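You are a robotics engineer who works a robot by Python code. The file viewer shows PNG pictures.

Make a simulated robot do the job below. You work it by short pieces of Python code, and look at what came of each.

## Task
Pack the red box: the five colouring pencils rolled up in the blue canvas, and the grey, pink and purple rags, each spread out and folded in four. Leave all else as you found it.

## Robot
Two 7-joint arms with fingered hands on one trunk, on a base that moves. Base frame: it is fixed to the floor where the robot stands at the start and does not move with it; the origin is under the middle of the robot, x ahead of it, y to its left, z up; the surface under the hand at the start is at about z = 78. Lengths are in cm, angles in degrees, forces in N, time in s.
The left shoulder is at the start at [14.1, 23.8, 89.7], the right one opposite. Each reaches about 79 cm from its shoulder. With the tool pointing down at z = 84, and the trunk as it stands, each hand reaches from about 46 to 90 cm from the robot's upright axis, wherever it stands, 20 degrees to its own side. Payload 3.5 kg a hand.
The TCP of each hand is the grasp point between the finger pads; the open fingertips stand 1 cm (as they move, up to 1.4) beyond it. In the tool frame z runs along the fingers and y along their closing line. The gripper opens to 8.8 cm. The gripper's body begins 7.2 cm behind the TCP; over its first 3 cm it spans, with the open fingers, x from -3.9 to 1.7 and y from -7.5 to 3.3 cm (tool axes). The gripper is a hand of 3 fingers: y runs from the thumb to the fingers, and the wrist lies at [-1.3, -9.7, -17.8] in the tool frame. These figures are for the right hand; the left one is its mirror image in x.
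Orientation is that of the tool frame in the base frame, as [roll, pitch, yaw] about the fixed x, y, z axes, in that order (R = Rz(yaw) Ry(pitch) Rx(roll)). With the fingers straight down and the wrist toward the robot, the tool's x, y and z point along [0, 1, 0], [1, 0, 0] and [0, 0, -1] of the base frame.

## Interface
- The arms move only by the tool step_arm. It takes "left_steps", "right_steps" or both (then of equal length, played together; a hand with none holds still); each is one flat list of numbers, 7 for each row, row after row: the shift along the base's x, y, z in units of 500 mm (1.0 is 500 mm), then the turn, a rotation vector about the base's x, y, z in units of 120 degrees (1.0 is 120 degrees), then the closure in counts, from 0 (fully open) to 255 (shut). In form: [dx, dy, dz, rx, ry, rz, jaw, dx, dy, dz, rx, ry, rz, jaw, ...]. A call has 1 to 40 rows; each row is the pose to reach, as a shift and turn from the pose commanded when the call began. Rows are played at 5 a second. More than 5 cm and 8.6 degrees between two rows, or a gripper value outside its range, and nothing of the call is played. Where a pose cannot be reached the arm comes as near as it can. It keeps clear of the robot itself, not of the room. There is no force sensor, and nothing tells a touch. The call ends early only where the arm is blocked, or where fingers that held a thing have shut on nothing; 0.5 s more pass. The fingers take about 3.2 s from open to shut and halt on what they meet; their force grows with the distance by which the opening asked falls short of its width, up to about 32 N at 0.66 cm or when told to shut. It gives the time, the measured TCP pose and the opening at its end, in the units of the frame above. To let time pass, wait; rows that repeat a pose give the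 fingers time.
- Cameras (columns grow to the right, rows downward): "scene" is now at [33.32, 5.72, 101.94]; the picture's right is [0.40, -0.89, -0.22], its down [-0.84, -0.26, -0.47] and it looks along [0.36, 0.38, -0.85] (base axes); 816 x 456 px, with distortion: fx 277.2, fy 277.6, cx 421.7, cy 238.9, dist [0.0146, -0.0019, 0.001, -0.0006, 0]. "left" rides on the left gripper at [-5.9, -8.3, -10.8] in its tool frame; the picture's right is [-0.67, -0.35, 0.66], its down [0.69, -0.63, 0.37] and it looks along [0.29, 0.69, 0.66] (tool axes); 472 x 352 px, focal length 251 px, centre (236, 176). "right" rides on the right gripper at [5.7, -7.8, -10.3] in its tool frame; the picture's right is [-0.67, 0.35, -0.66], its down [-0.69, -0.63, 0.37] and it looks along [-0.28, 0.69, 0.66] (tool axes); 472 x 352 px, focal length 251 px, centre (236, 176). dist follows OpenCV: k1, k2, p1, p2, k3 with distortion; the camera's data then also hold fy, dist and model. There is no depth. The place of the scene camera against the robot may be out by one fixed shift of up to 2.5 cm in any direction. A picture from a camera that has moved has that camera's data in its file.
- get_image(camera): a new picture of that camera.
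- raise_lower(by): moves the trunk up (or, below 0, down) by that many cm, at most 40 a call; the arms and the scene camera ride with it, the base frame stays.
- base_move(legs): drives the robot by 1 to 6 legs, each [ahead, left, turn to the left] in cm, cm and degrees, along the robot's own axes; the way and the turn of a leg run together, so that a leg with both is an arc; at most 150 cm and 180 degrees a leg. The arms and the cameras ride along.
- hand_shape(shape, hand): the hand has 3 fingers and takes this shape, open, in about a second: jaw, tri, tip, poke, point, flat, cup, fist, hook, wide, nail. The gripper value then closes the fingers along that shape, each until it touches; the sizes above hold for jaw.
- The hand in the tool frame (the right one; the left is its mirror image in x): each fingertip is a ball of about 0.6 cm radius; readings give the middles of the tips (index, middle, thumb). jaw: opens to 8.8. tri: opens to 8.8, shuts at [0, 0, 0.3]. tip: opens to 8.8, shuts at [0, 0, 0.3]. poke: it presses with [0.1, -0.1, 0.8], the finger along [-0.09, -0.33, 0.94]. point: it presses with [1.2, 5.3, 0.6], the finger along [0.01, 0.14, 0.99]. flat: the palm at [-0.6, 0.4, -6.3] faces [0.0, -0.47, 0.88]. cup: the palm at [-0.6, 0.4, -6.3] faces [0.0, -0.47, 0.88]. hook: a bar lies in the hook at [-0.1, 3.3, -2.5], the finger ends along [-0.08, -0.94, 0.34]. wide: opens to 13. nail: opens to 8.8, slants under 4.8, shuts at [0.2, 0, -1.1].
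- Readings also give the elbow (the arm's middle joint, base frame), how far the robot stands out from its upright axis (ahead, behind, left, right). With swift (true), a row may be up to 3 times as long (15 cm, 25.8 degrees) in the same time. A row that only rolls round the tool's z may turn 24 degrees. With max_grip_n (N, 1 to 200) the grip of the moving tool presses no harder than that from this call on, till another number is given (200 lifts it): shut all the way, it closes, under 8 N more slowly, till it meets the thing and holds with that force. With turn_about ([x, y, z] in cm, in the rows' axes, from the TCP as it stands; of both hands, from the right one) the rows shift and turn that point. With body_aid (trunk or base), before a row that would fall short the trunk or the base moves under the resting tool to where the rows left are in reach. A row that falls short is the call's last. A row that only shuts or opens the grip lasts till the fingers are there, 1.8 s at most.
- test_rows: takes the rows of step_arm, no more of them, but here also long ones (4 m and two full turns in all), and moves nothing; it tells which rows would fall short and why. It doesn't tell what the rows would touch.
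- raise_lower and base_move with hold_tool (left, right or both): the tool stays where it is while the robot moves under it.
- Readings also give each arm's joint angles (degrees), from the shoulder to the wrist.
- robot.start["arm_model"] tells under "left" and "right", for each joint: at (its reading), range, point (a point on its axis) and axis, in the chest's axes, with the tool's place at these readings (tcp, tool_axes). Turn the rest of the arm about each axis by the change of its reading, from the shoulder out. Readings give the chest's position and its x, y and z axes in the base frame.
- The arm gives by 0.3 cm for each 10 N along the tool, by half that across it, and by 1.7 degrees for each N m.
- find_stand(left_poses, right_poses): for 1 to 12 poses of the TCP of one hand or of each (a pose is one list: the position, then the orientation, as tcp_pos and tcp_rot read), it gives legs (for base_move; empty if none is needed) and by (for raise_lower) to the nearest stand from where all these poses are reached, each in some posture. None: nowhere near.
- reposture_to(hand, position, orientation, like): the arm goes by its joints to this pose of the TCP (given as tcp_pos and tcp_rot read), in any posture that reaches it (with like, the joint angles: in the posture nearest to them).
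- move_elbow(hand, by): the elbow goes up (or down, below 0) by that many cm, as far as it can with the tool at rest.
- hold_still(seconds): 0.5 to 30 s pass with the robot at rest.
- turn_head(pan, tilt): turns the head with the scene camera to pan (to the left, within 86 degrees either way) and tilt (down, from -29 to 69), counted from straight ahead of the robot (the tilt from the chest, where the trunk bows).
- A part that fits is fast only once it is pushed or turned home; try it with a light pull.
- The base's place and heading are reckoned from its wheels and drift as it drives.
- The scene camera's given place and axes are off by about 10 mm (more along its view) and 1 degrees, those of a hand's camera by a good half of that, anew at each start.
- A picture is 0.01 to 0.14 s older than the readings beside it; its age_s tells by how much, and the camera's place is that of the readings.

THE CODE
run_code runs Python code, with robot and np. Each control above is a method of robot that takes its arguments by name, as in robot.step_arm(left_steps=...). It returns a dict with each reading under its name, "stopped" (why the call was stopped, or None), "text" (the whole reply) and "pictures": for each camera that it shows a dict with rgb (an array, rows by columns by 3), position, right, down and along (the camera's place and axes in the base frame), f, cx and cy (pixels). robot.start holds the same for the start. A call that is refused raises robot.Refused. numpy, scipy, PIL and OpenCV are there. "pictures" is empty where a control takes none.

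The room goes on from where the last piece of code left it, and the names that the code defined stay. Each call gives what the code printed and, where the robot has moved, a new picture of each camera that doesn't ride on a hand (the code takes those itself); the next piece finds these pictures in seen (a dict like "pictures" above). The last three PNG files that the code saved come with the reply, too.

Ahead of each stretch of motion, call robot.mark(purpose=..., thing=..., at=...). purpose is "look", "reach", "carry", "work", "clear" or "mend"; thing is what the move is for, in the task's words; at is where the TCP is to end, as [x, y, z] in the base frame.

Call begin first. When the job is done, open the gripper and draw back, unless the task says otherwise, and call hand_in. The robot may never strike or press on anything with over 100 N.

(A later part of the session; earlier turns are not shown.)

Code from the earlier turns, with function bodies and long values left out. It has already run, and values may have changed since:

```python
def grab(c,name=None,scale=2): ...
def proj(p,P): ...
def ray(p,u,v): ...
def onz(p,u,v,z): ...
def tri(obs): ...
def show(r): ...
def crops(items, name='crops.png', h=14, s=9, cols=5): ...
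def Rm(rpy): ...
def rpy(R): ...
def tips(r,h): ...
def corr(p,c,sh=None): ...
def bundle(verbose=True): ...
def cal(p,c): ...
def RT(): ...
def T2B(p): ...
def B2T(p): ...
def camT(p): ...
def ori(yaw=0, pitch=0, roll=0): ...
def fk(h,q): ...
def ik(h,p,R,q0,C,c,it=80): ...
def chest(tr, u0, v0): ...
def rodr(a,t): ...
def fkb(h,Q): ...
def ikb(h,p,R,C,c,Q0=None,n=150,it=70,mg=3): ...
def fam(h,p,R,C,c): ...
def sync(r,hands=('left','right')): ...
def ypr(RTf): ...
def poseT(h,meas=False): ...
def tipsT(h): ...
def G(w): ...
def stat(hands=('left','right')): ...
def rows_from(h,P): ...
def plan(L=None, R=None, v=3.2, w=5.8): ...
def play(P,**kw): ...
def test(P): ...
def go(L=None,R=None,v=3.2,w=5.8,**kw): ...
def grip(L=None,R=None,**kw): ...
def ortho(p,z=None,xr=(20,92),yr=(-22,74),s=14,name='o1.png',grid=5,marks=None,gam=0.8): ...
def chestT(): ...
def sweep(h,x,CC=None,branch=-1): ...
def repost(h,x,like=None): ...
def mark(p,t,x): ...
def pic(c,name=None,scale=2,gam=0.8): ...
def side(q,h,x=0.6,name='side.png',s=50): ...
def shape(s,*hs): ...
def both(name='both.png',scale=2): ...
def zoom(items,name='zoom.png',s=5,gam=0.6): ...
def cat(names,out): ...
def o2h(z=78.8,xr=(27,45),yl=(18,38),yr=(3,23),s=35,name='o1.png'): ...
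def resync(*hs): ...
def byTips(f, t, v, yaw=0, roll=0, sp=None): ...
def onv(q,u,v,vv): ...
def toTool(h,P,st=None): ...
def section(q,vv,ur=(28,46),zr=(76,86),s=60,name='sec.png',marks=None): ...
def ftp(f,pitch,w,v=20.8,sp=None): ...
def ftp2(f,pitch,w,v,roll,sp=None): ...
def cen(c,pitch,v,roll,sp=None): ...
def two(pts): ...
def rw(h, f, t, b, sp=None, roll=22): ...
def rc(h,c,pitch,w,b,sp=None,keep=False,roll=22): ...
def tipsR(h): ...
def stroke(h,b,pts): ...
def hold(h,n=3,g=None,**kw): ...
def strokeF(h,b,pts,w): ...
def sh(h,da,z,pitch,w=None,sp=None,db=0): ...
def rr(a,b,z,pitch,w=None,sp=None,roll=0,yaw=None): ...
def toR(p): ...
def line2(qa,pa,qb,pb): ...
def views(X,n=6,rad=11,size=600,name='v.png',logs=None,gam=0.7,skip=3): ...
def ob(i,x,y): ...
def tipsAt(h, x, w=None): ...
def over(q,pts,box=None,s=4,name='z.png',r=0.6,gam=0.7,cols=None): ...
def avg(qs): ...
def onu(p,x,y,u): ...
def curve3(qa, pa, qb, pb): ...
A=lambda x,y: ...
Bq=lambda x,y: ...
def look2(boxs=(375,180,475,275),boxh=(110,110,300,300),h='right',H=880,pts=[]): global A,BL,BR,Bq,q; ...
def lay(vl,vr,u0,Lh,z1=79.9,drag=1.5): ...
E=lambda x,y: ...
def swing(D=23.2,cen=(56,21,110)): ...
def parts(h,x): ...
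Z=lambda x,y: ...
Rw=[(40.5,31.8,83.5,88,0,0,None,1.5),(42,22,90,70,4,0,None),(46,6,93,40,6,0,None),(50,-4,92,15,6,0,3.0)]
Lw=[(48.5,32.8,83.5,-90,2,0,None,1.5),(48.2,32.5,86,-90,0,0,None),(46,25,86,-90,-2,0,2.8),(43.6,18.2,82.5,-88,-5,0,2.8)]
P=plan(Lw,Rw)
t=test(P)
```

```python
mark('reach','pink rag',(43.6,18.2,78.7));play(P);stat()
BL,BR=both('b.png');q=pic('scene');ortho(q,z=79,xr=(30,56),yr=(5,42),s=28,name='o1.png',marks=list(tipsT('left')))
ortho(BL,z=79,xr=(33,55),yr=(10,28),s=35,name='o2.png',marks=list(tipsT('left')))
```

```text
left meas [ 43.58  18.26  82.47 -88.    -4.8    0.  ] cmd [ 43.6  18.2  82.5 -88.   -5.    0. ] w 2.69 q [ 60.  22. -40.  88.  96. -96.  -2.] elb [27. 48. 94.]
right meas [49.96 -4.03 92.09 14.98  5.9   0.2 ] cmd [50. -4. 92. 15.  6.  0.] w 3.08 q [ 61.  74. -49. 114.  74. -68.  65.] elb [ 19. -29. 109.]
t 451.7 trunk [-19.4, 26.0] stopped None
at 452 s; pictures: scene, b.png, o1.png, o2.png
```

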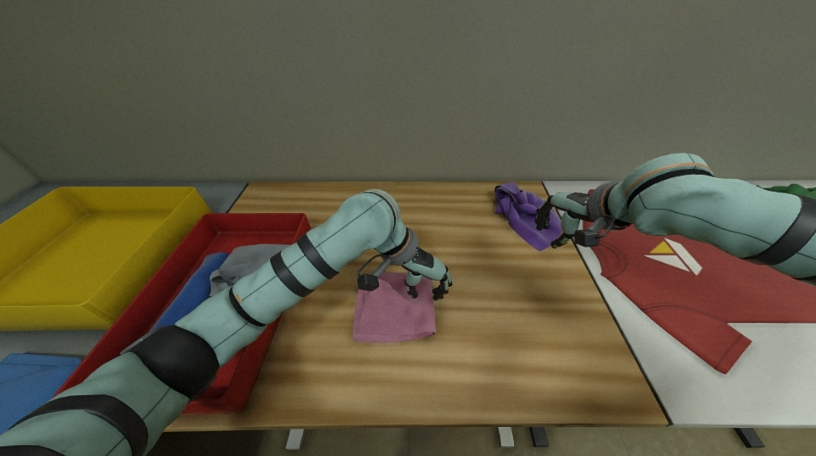

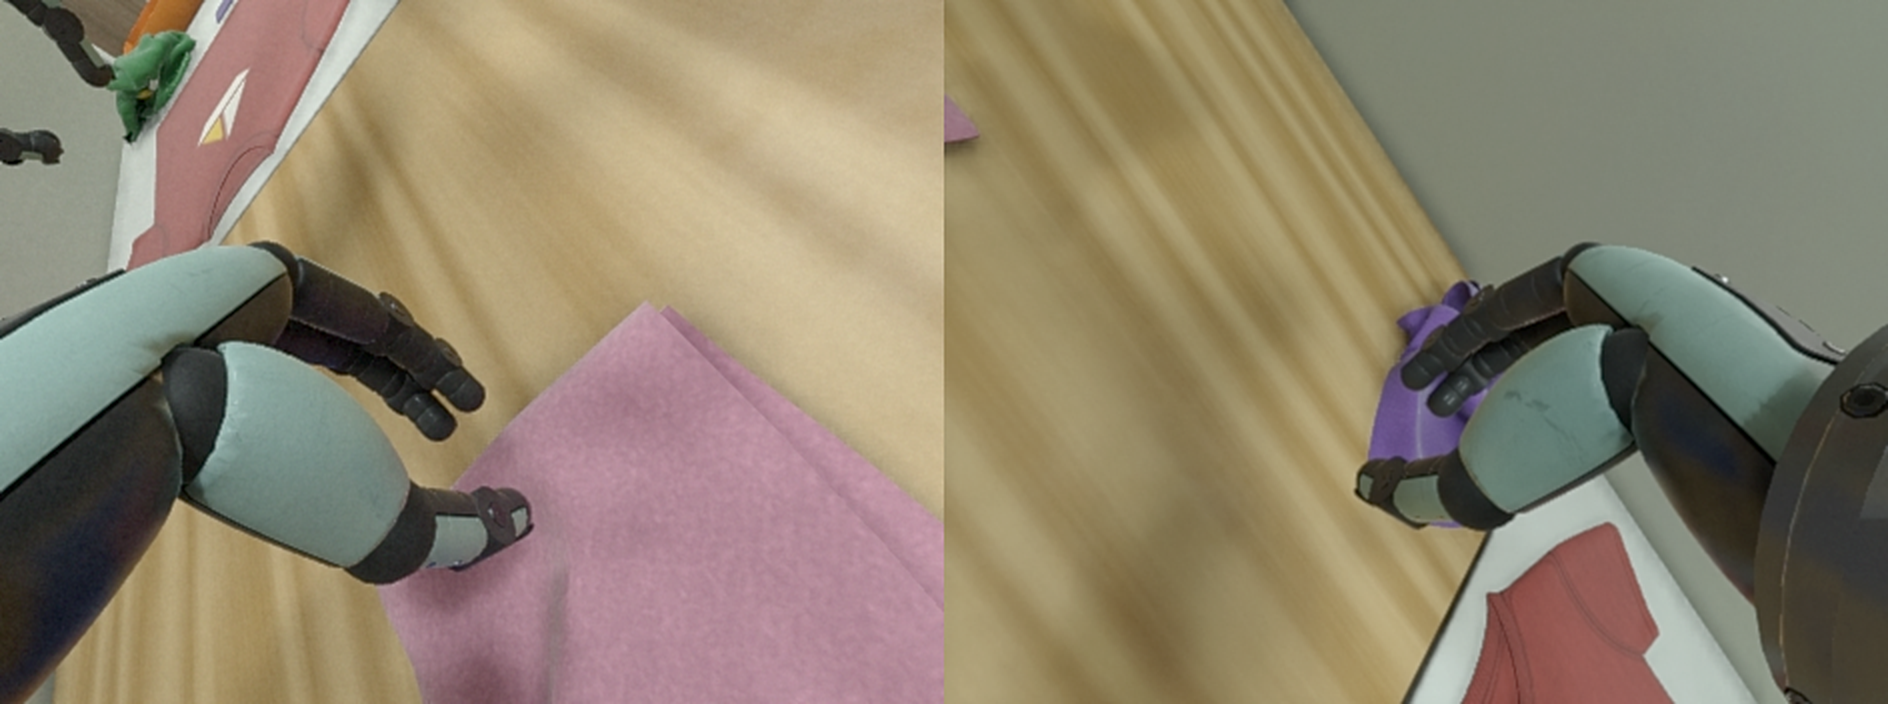

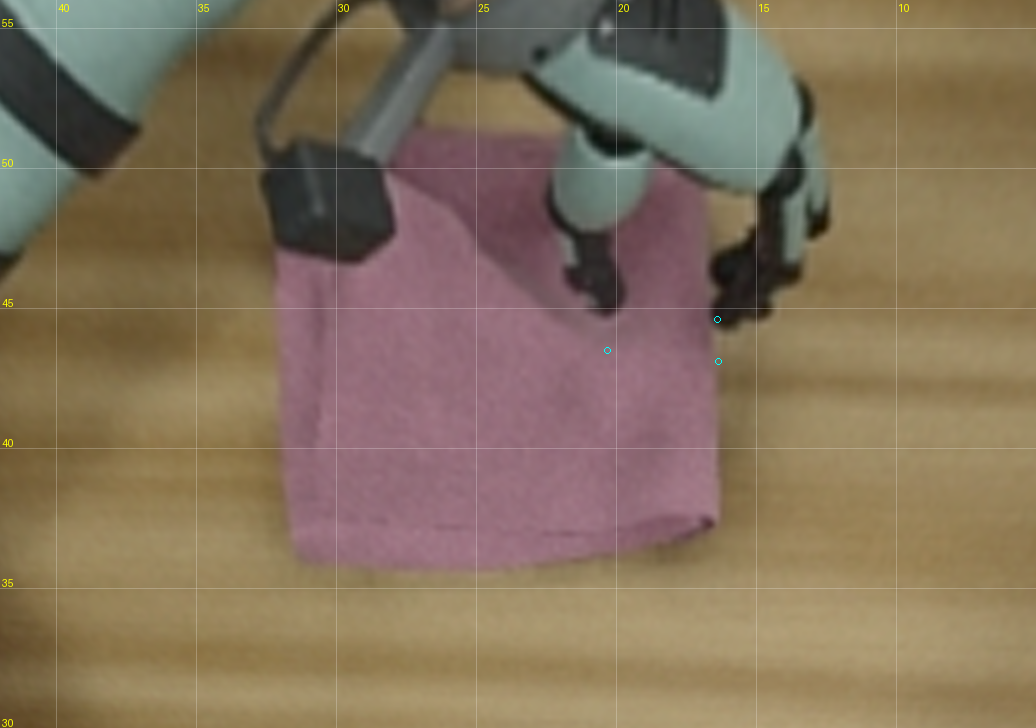

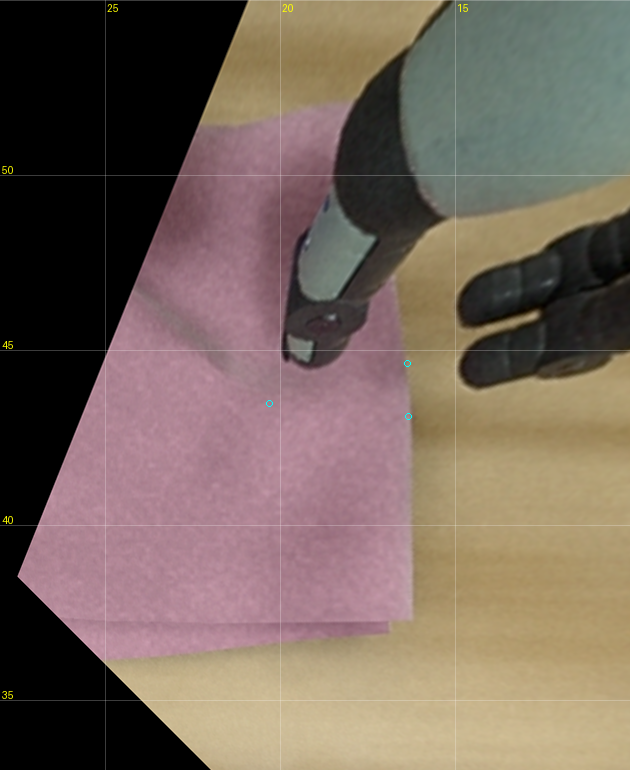

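```python
for pit in (0,-12):
  for yaw in (0,-15):
    W=[(44,20,100,-85,-5,0,None),(34,42,102,-40,-5,0,None),(27.5,54.5,96,yaw,pit,0,None),(34,54.5,88,yaw,pit,0,None),(41.5,54.5,80.5,yaw,-15,0,None)]
    print(pit,yaw,test(plan(L=W))[:350].split('\n')[0])
ortho(q,z=79.5,xr=(22,68),yr=(42,74),s=22,name='o1.png')
```

```text
0 0 left hand would fall short: row 19, 20, 21 (row 19: joint 1, 4 at its end (1 is at the shoulder); short by 0.4 cm and 1.0 degrees; another posture of the arm reaches the last pose; with body_aid the robot looks for a place from which the rows are in reach)
0 -15 every row is in reach
-12 0 every row is in reach
-12 -15 every row is in reach
at 452 s; pictures: scene, o1.png
```

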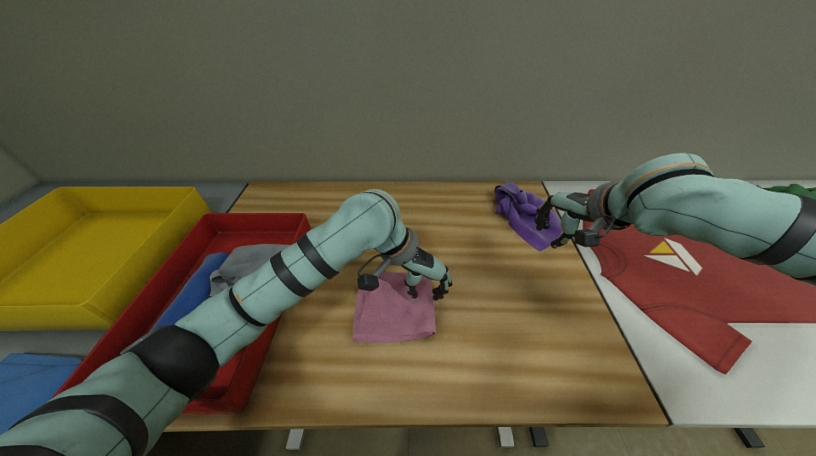

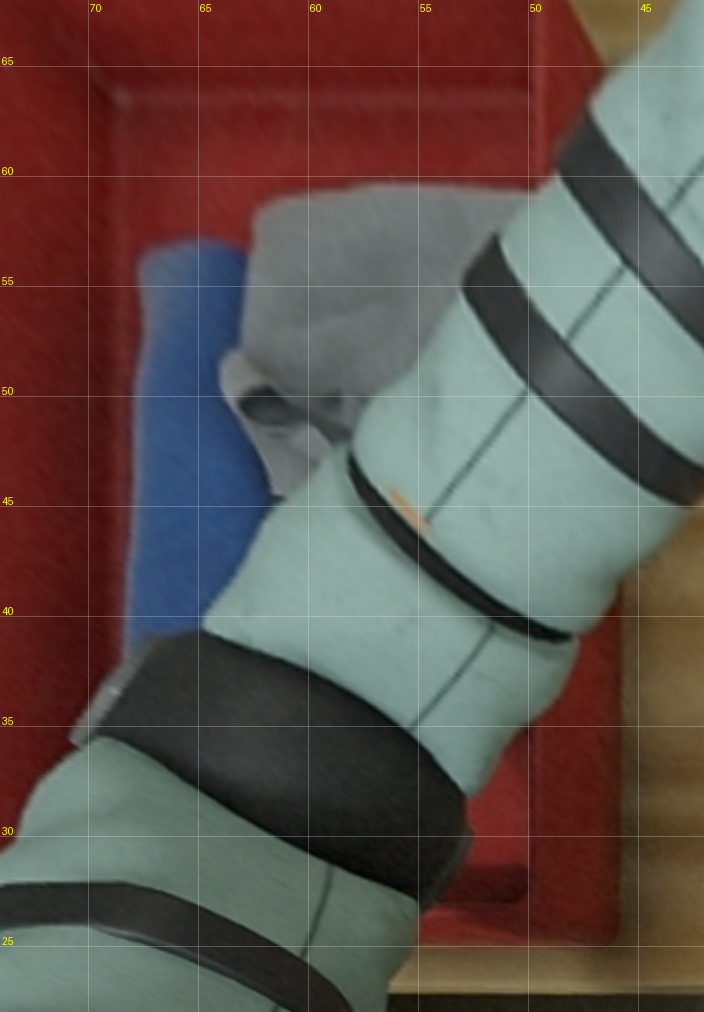

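```python
go([(43.7,17.8,80.2,-89,-5,0,2.8),(43.7,17.8,78.75,-89,-5,0,2.8,1.0),(43.7,18.2,78.72,-89,-8,0,1.6,0.5)])
grip(L=0,max_grip_n=20)
mark('carry','pink rag',(41.3,54.6,80.5))
go([(43.7,18.6,81,-89,-8,0,None,1.2),(43.7,21,86,-88,-8,0,None,2.2)])
stat(['left']);BL,BR=both('b.png');q=pic('scene');zoom([(q,(330,220,480,360))],'z.png',s=6)
```

```text
left meas [ 43.72  21.03  86.04 -87.89  -7.9    0.1 ] cmd [ 43.7  21.   86.  -88.   -8.    0. ] w 0.78 q [  63.   27.  -39.   92.  102. -102.    4.] elb [28. 50. 97.]
t 455.5 trunk [-19.4, 26.0] stopped None
at 456 s; pictures: scene, b.png, z.png
```

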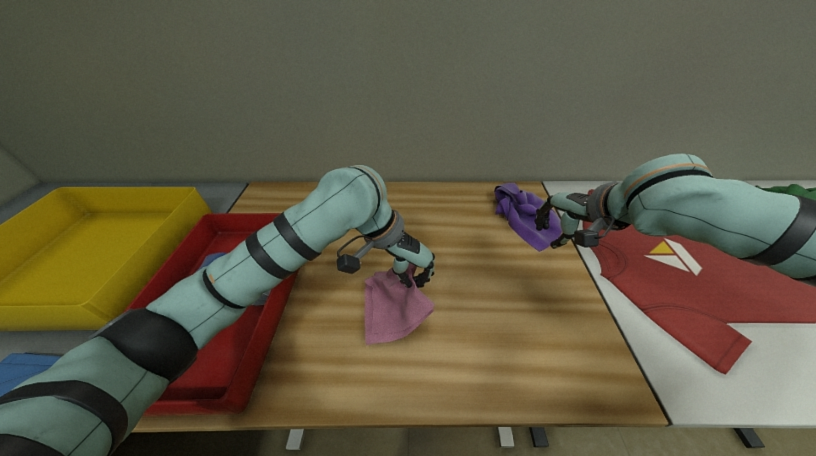

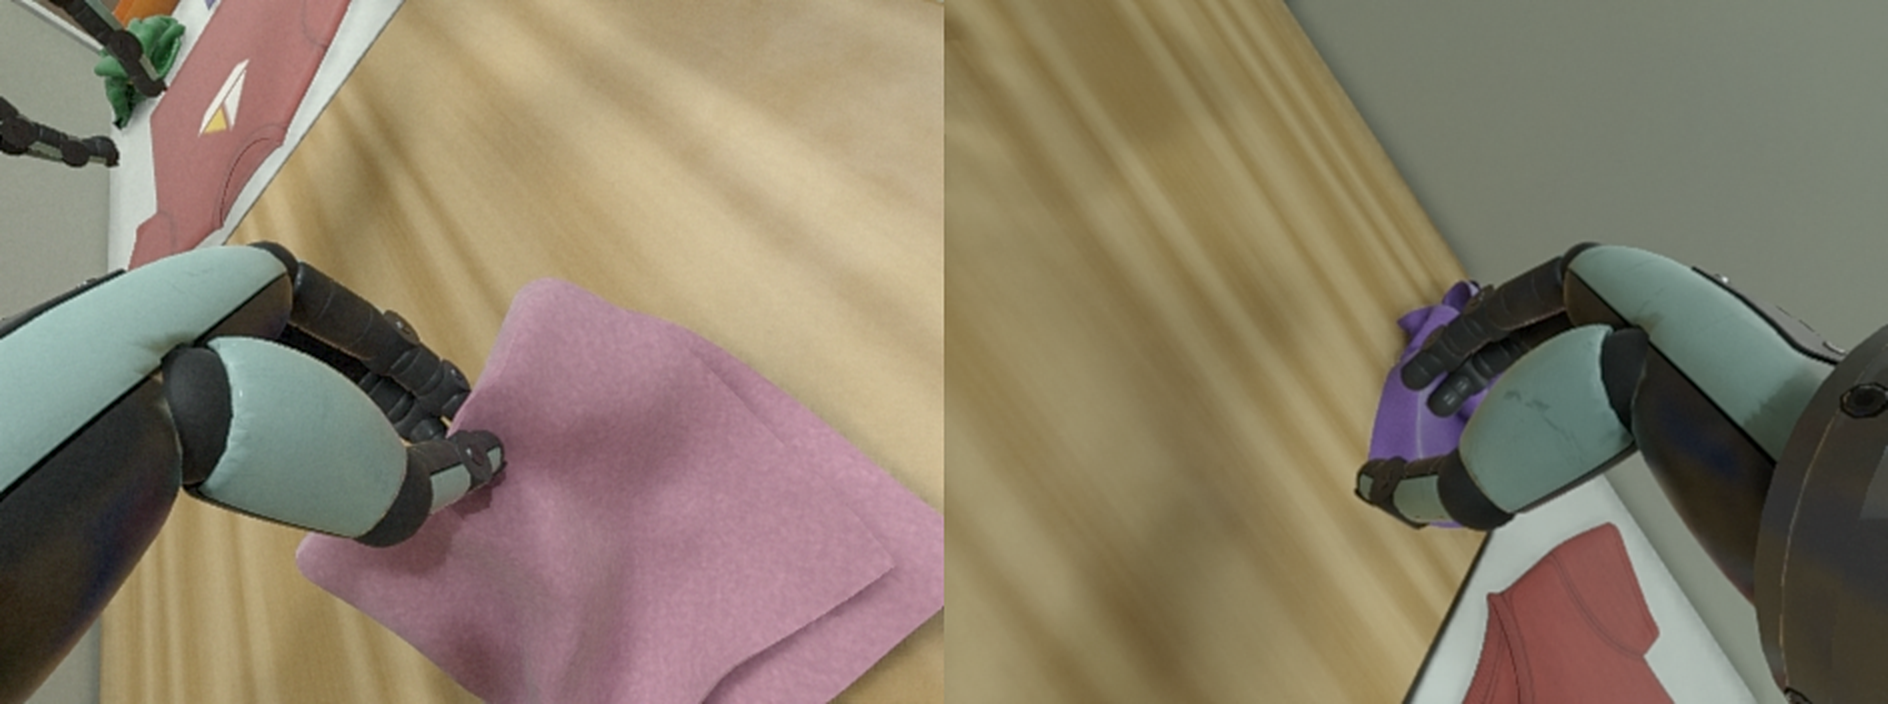

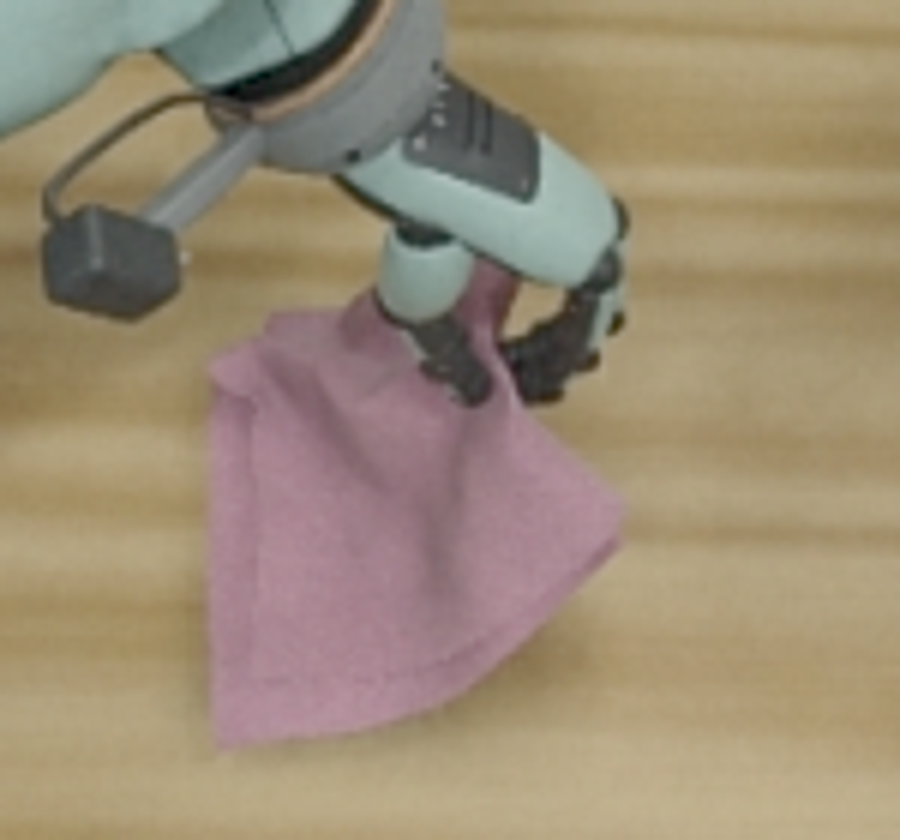

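```python
W=[(43,25,94,-80,-8,0,None,2.6),(38,35,101,-55,-9,0,None,2.6),(31,49,101.5,-18,-11,0,None,2.6),(29.3,55,98.5,0,-12,0,None,1.8)]
P=plan(L=W);t=test(P);print(t[:300])
if t.startswith('every'):
    play(P);stat(['left']);BL,BR=both('b.png');q=pic('scene','s.png')
```

```text
every row is in reach
left fingertips at the last pose, as now bent (base frame): [[18.0, 59.8, 98.0], [17.5, 61.0, 98.2], [16.8, 59.7, 98.6]]
left meas [ 29.28  55.    98.47   0.1  -12.1   -0.  ] cmd [ 29.3  55.   98.5   0.  -12.    0. ] w 0.51 q [  -4.   87.   32.  136.  116. -104.   76.] elb [  2.  74. 110.]
t 460.5 trunk [-19.4, 26.0] stopped None
at 462 s; pictures: scene, b.png, s.png
```

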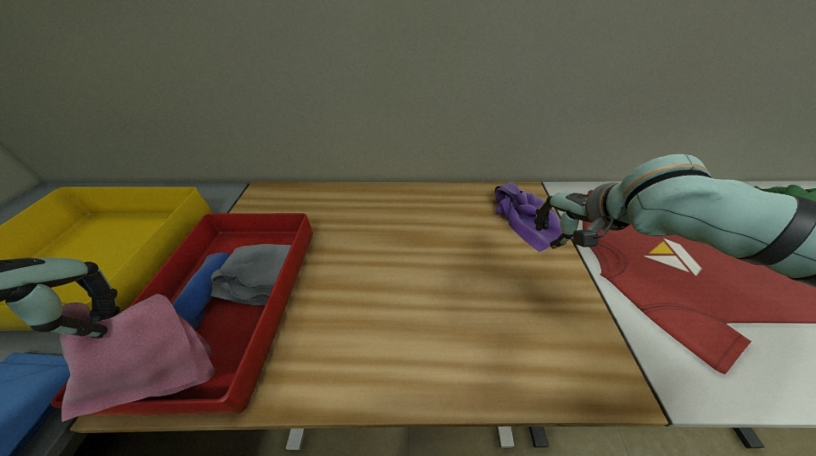

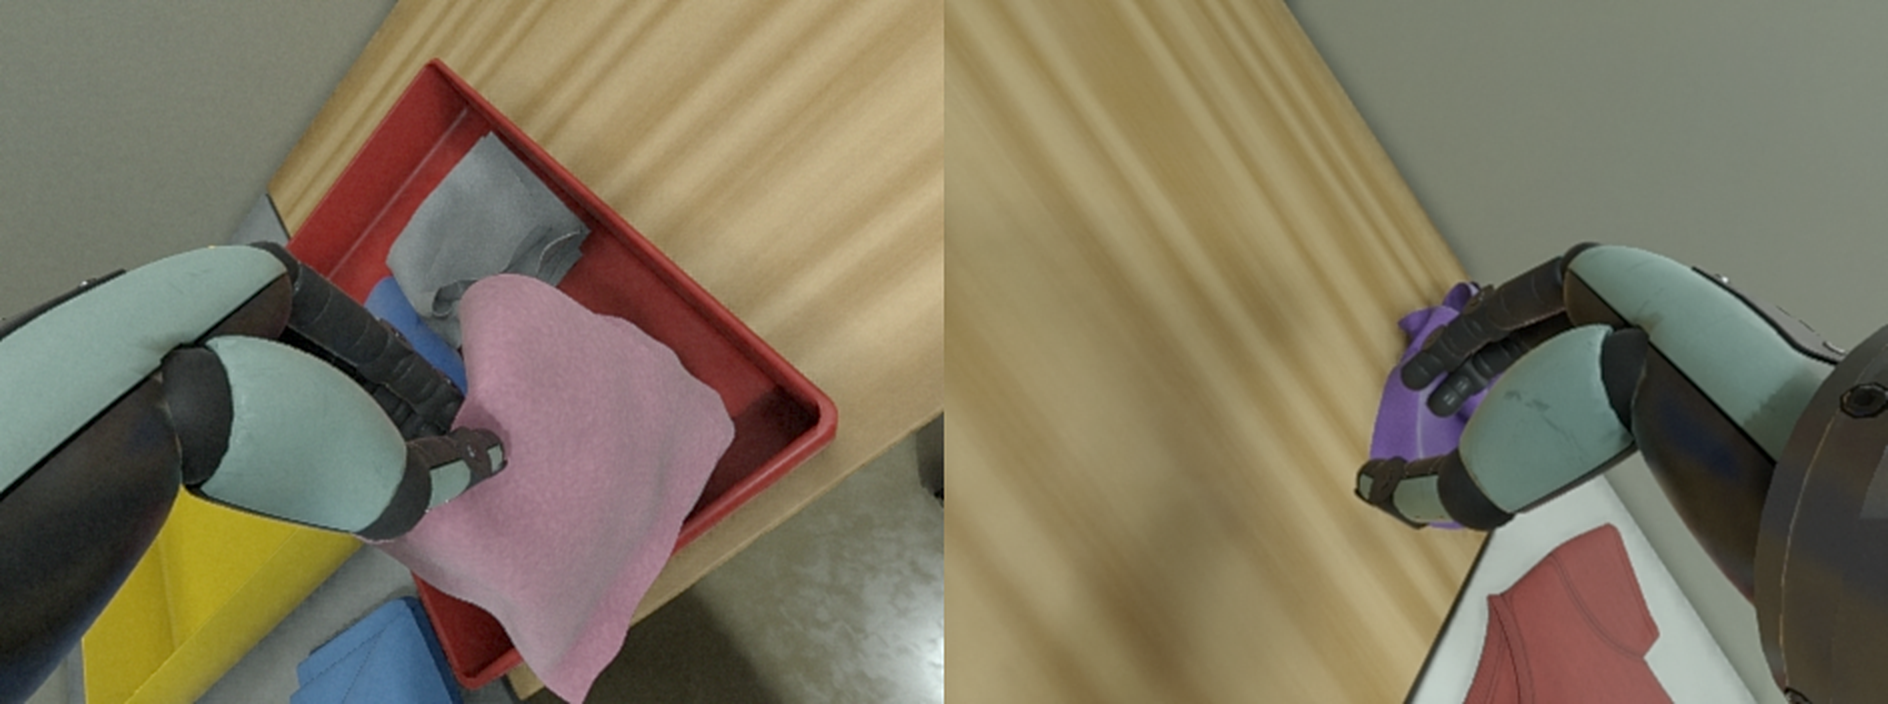

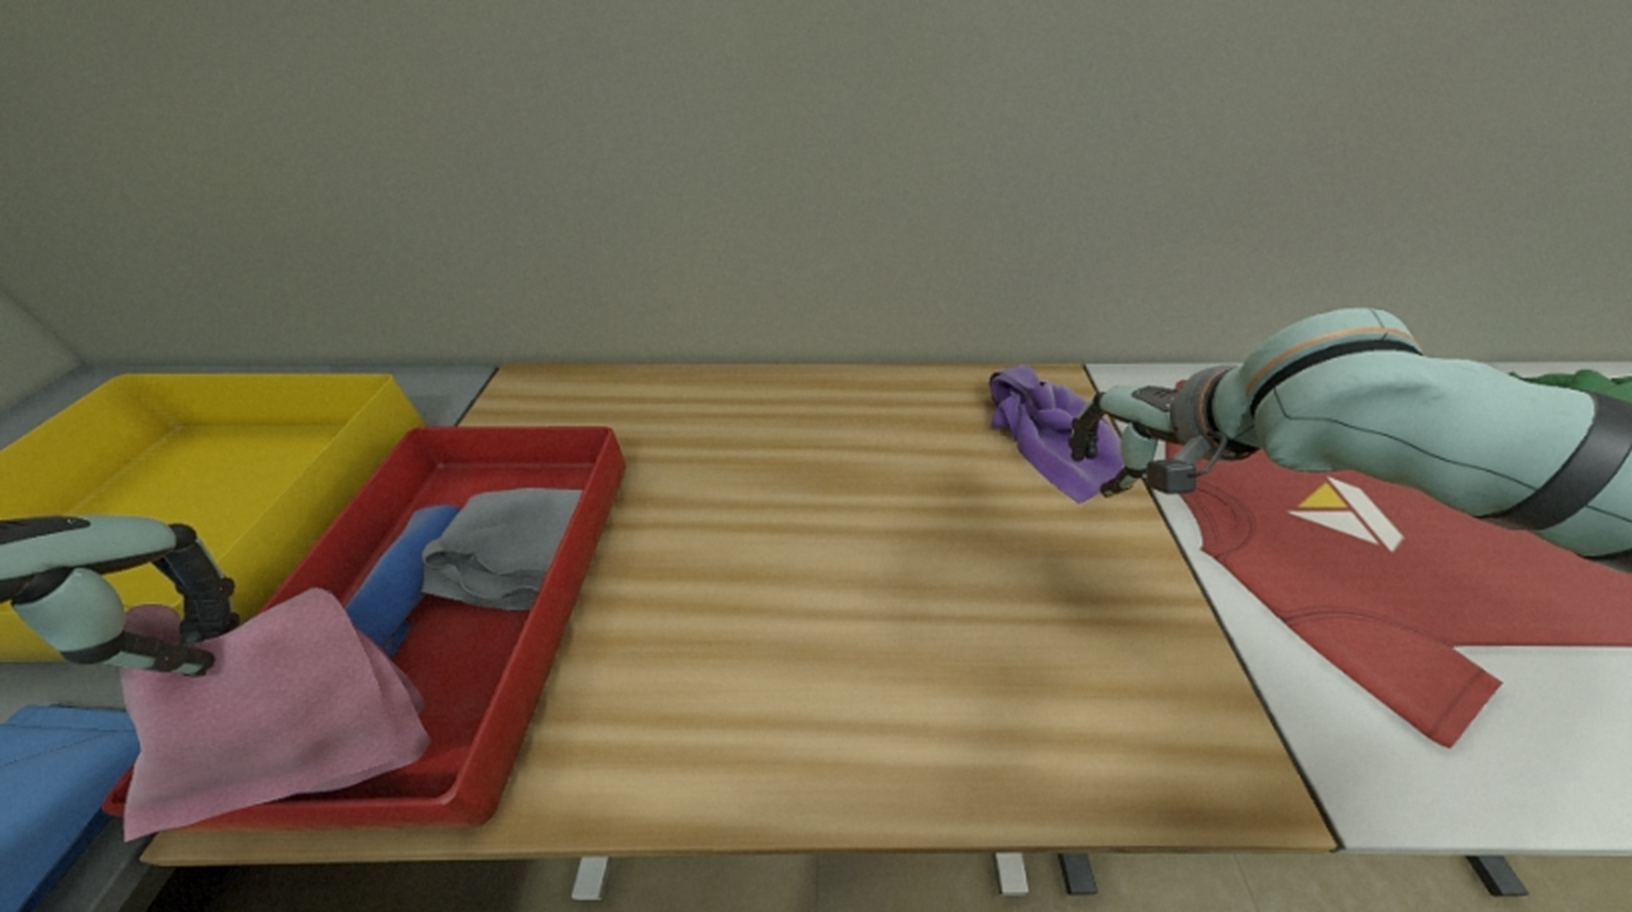

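```python
print('bl',tri([(q,64,420),(BL,291,353)]))
print('br',tri([(q,215,371),(BL,367,216)]))
print('tr',tri([(q,160,294),(BL,248,137)]))
print('tl',tri([(q,70,305),(BL,180,270)]))
for p in [(120,403),(165,392)]: print([np.round(onz(q,*p,z),1) for z in (86,88,90)])
ortho(BL,z=79.5,xr=(22,68),yr=(42,74),s=22,name='o1.png')
```

```text
bl (array([22.34, 61.12, 89.55]), [0.08068732658920778, 0.0806873265892083])
br (array([28.25, 49.74, 84.96]), [0.8664702299773046, 0.8664702299773228])
tr (array([33.36, 51.31, 98.45]), [0.24681801010160698, 0.24681801010160107])
tl (array([30.46, 59.53, 99.31]), [1.1569402539902294, 1.156940253990232])
[array([24.9, 59.3, 86. ]), array([24.4, 57.4, 88. ]), array([23.9, 55.5, 90. ])]
[array([26.2, 54.2, 86. ]), array([25.6, 52.6, 88. ]), array([25. , 50.9, 90. ])]
at 462 s; pictures: o1.png
```

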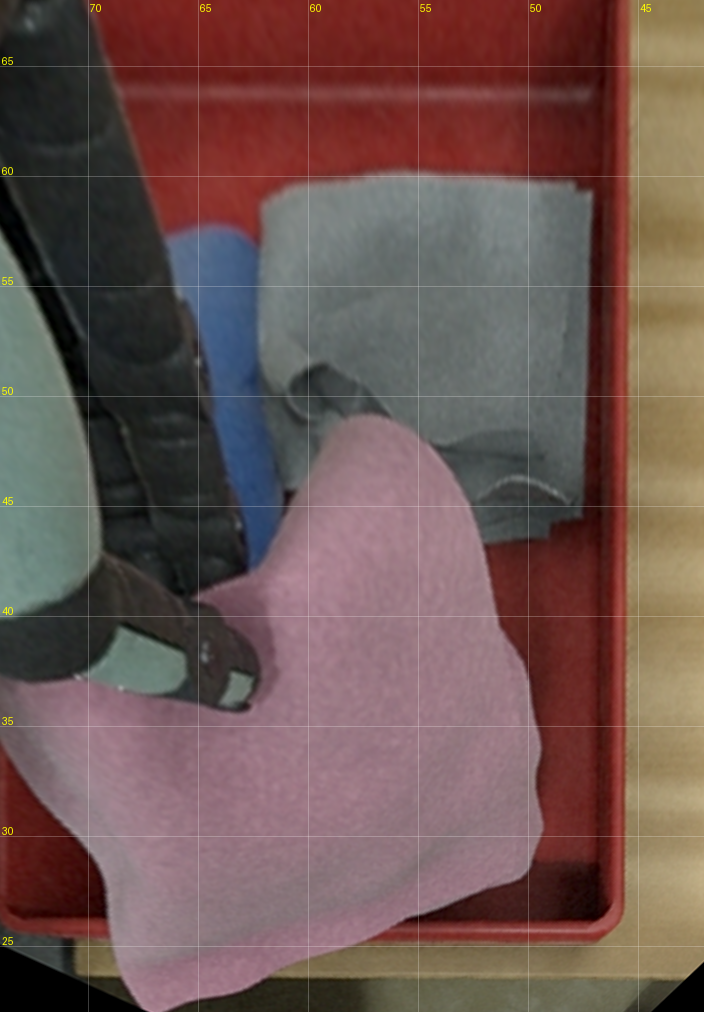

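```python
W=[(31.6,53.6,95,-19,-14,0,None,1.6),(34.2,54,90.6,-15,-18,0,None,1.4)]
P=plan(L=W);t=test(P);print(t[:300])
if t.startswith('every'):
    play(P);stat(['left']);BL=pic('left','b.png');q=pic('scene');zoom([(q,(40,230,300,430))],'z.png',s=5)
```

```text
every row is in reach
left fingertips at the last pose, as now bent (base frame): [[22.9, 59.9, 90.0], [22.6, 61.0, 90.2], [21.9, 59.8, 90.7]]
left meas [ 34.2   54.03  90.55 -15.2  -17.9   -0.  ] cmd [ 34.2  54.   90.6 -15.  -18.    0. ] w 0.51 q [ 20.  82.  -4. 125. 106. -97.  56.] elb [  7.  73. 107.]
t 463.7 trunk [-19.4, 26.0] stopped None
at 464 s; pictures: scene, b.png, z.png
```

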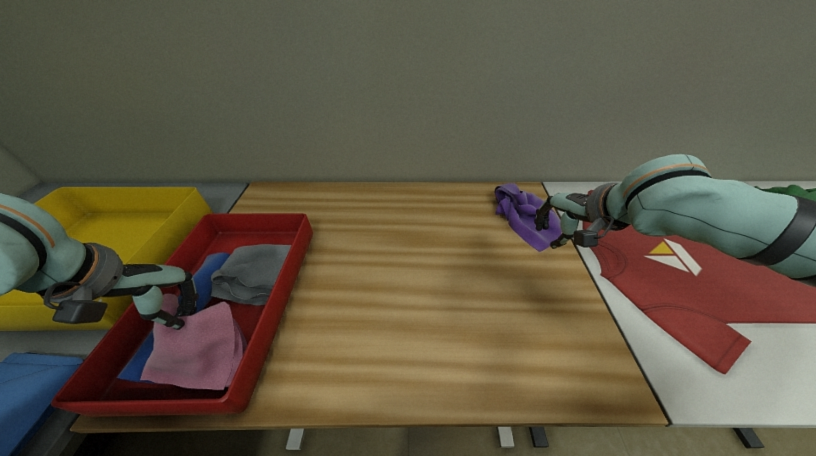

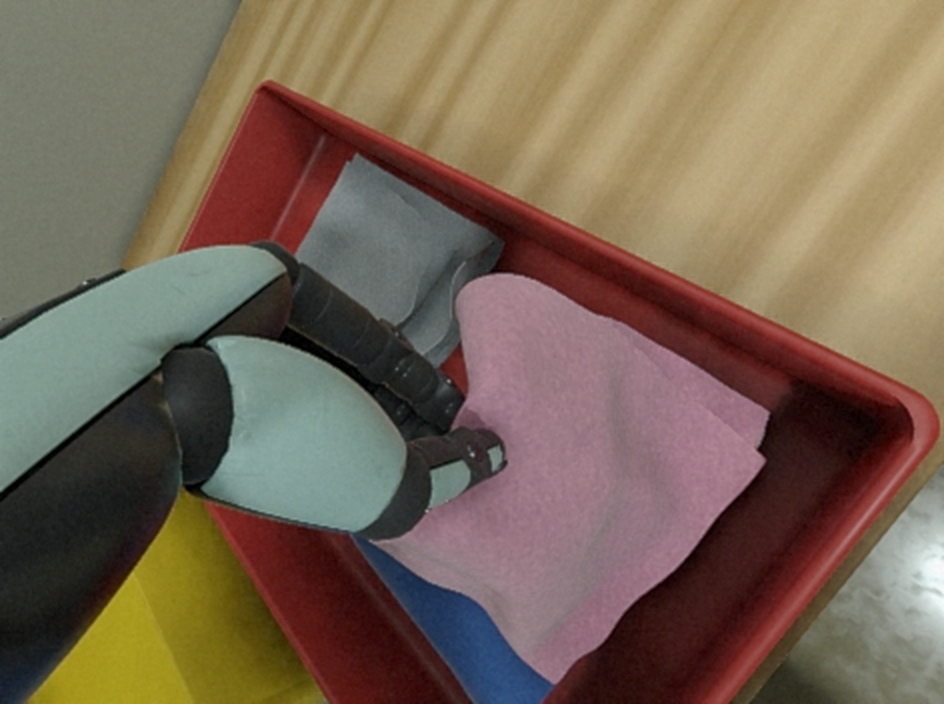

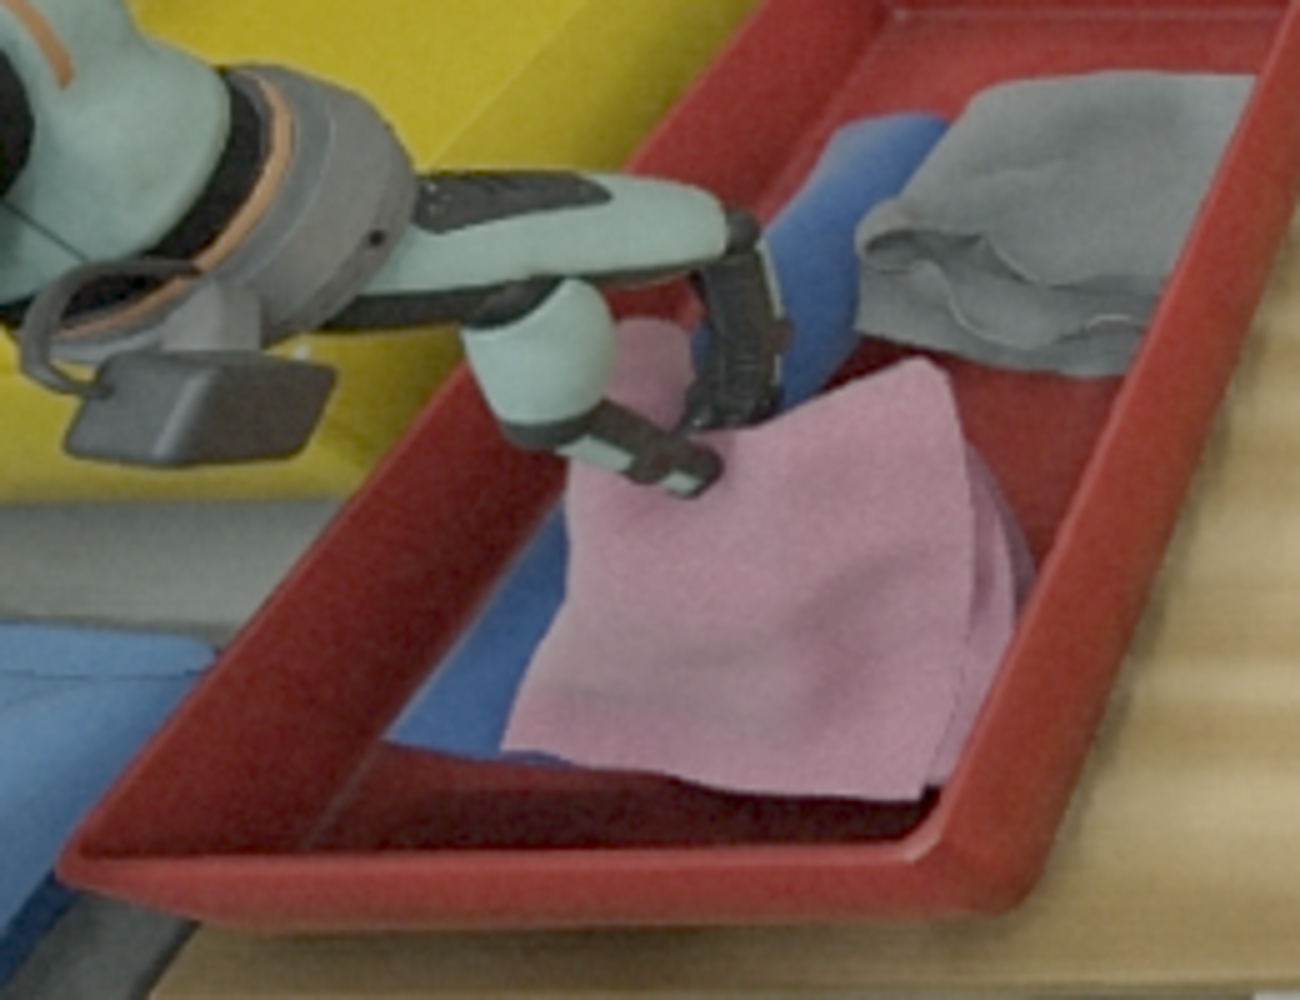

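```python
W=[(39,54.5,87,-9,-20,0,None,1.6),(42,54.8,83.3,-3,-20,0,None,1.4),(42.8,54.8,80.9,-1,-18,0,None,1.0)]
P=plan(L=W);t=test(P);print(t[:300])
if t.startswith('every'):
    play(P);stat(['left']);BL=pic('left','b.png');q=pic('scene');zoom([(q,(90,220,320,420))],'z.png',s=5)
```

```text
every row is in reach
left fingertips at the last pose, as now bent (base frame): [[31.2, 62.6, 80.3], [30.6, 63.7, 80.5], [30.2, 62.3, 81.0]]
left meas [ 42.82  54.82  80.94  -1.1  -18.     0.  ] cmd [ 42.8  54.8  80.9  -1.  -18.    0. ] w 0.51 q [ 32.  63. -20. 104.  86. -97.  59.] elb [13. 68. 99.]
t 466.2 trunk [-19.4, 26.0] stopped None
at 466 s; pictures: scene, b.png, z.png
```

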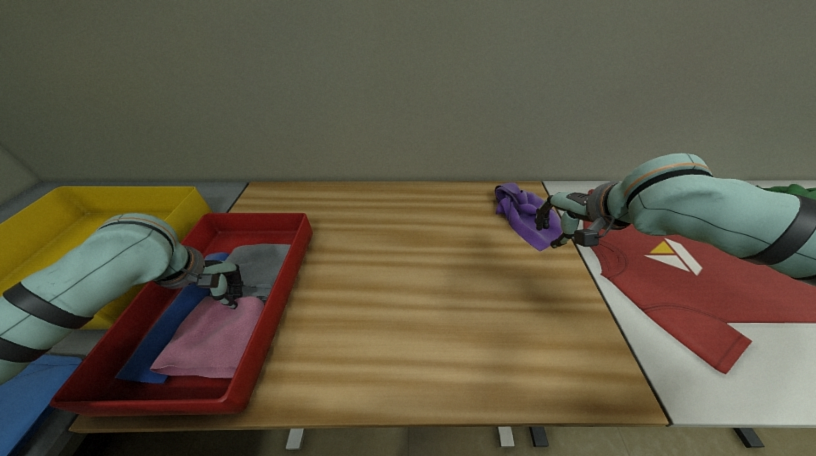

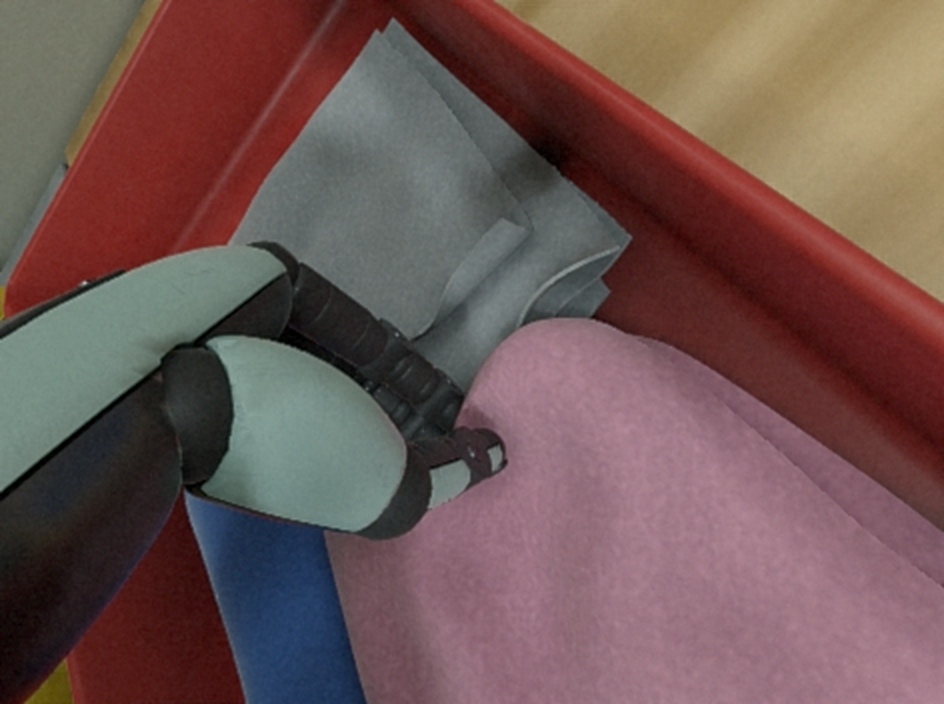

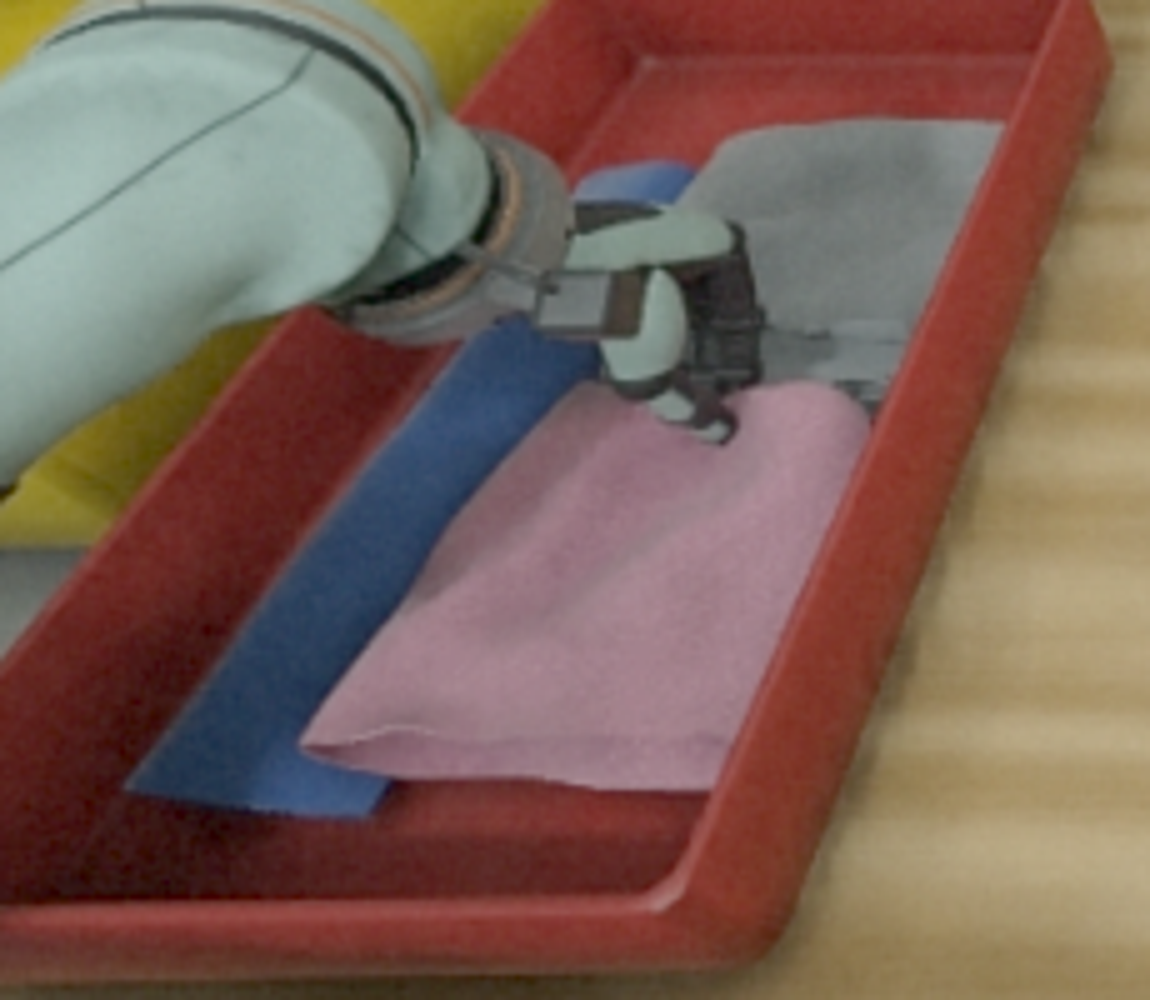

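```python
mark('clear','pink rag',(46,54.8,87))
go([(43.2,54.8,81.2,-1,-14,0,2.2),(44.4,54.8,82.6,-1,-10,0,2.4,1.0),(46,54.8,87,-1,-6,0,2.4,2.2)])
stat(['left']);BL=pic('left','b.png');q=pic('scene');zoom([(q,(90,220,320,420))],'z.png',s=5)
ortho(BL,z=79.8,xr=(36,66),yr=(44,68),s=32,name='o1.png')
```

```text
left meas [45.96 54.81 86.97 -1.08 -6.    0.2 ] cmd [46.  54.8 87.  -1.  -6.  -0. ] w 2.11 q [ 32.  66. -15. 109.  82. -92.  59.] elb [ 13.  69. 100.]
t 468.3 trunk [-19.4, 26.0] stopped None
at 468 s; pictures: scene, b.png, z.png, o1.png
```

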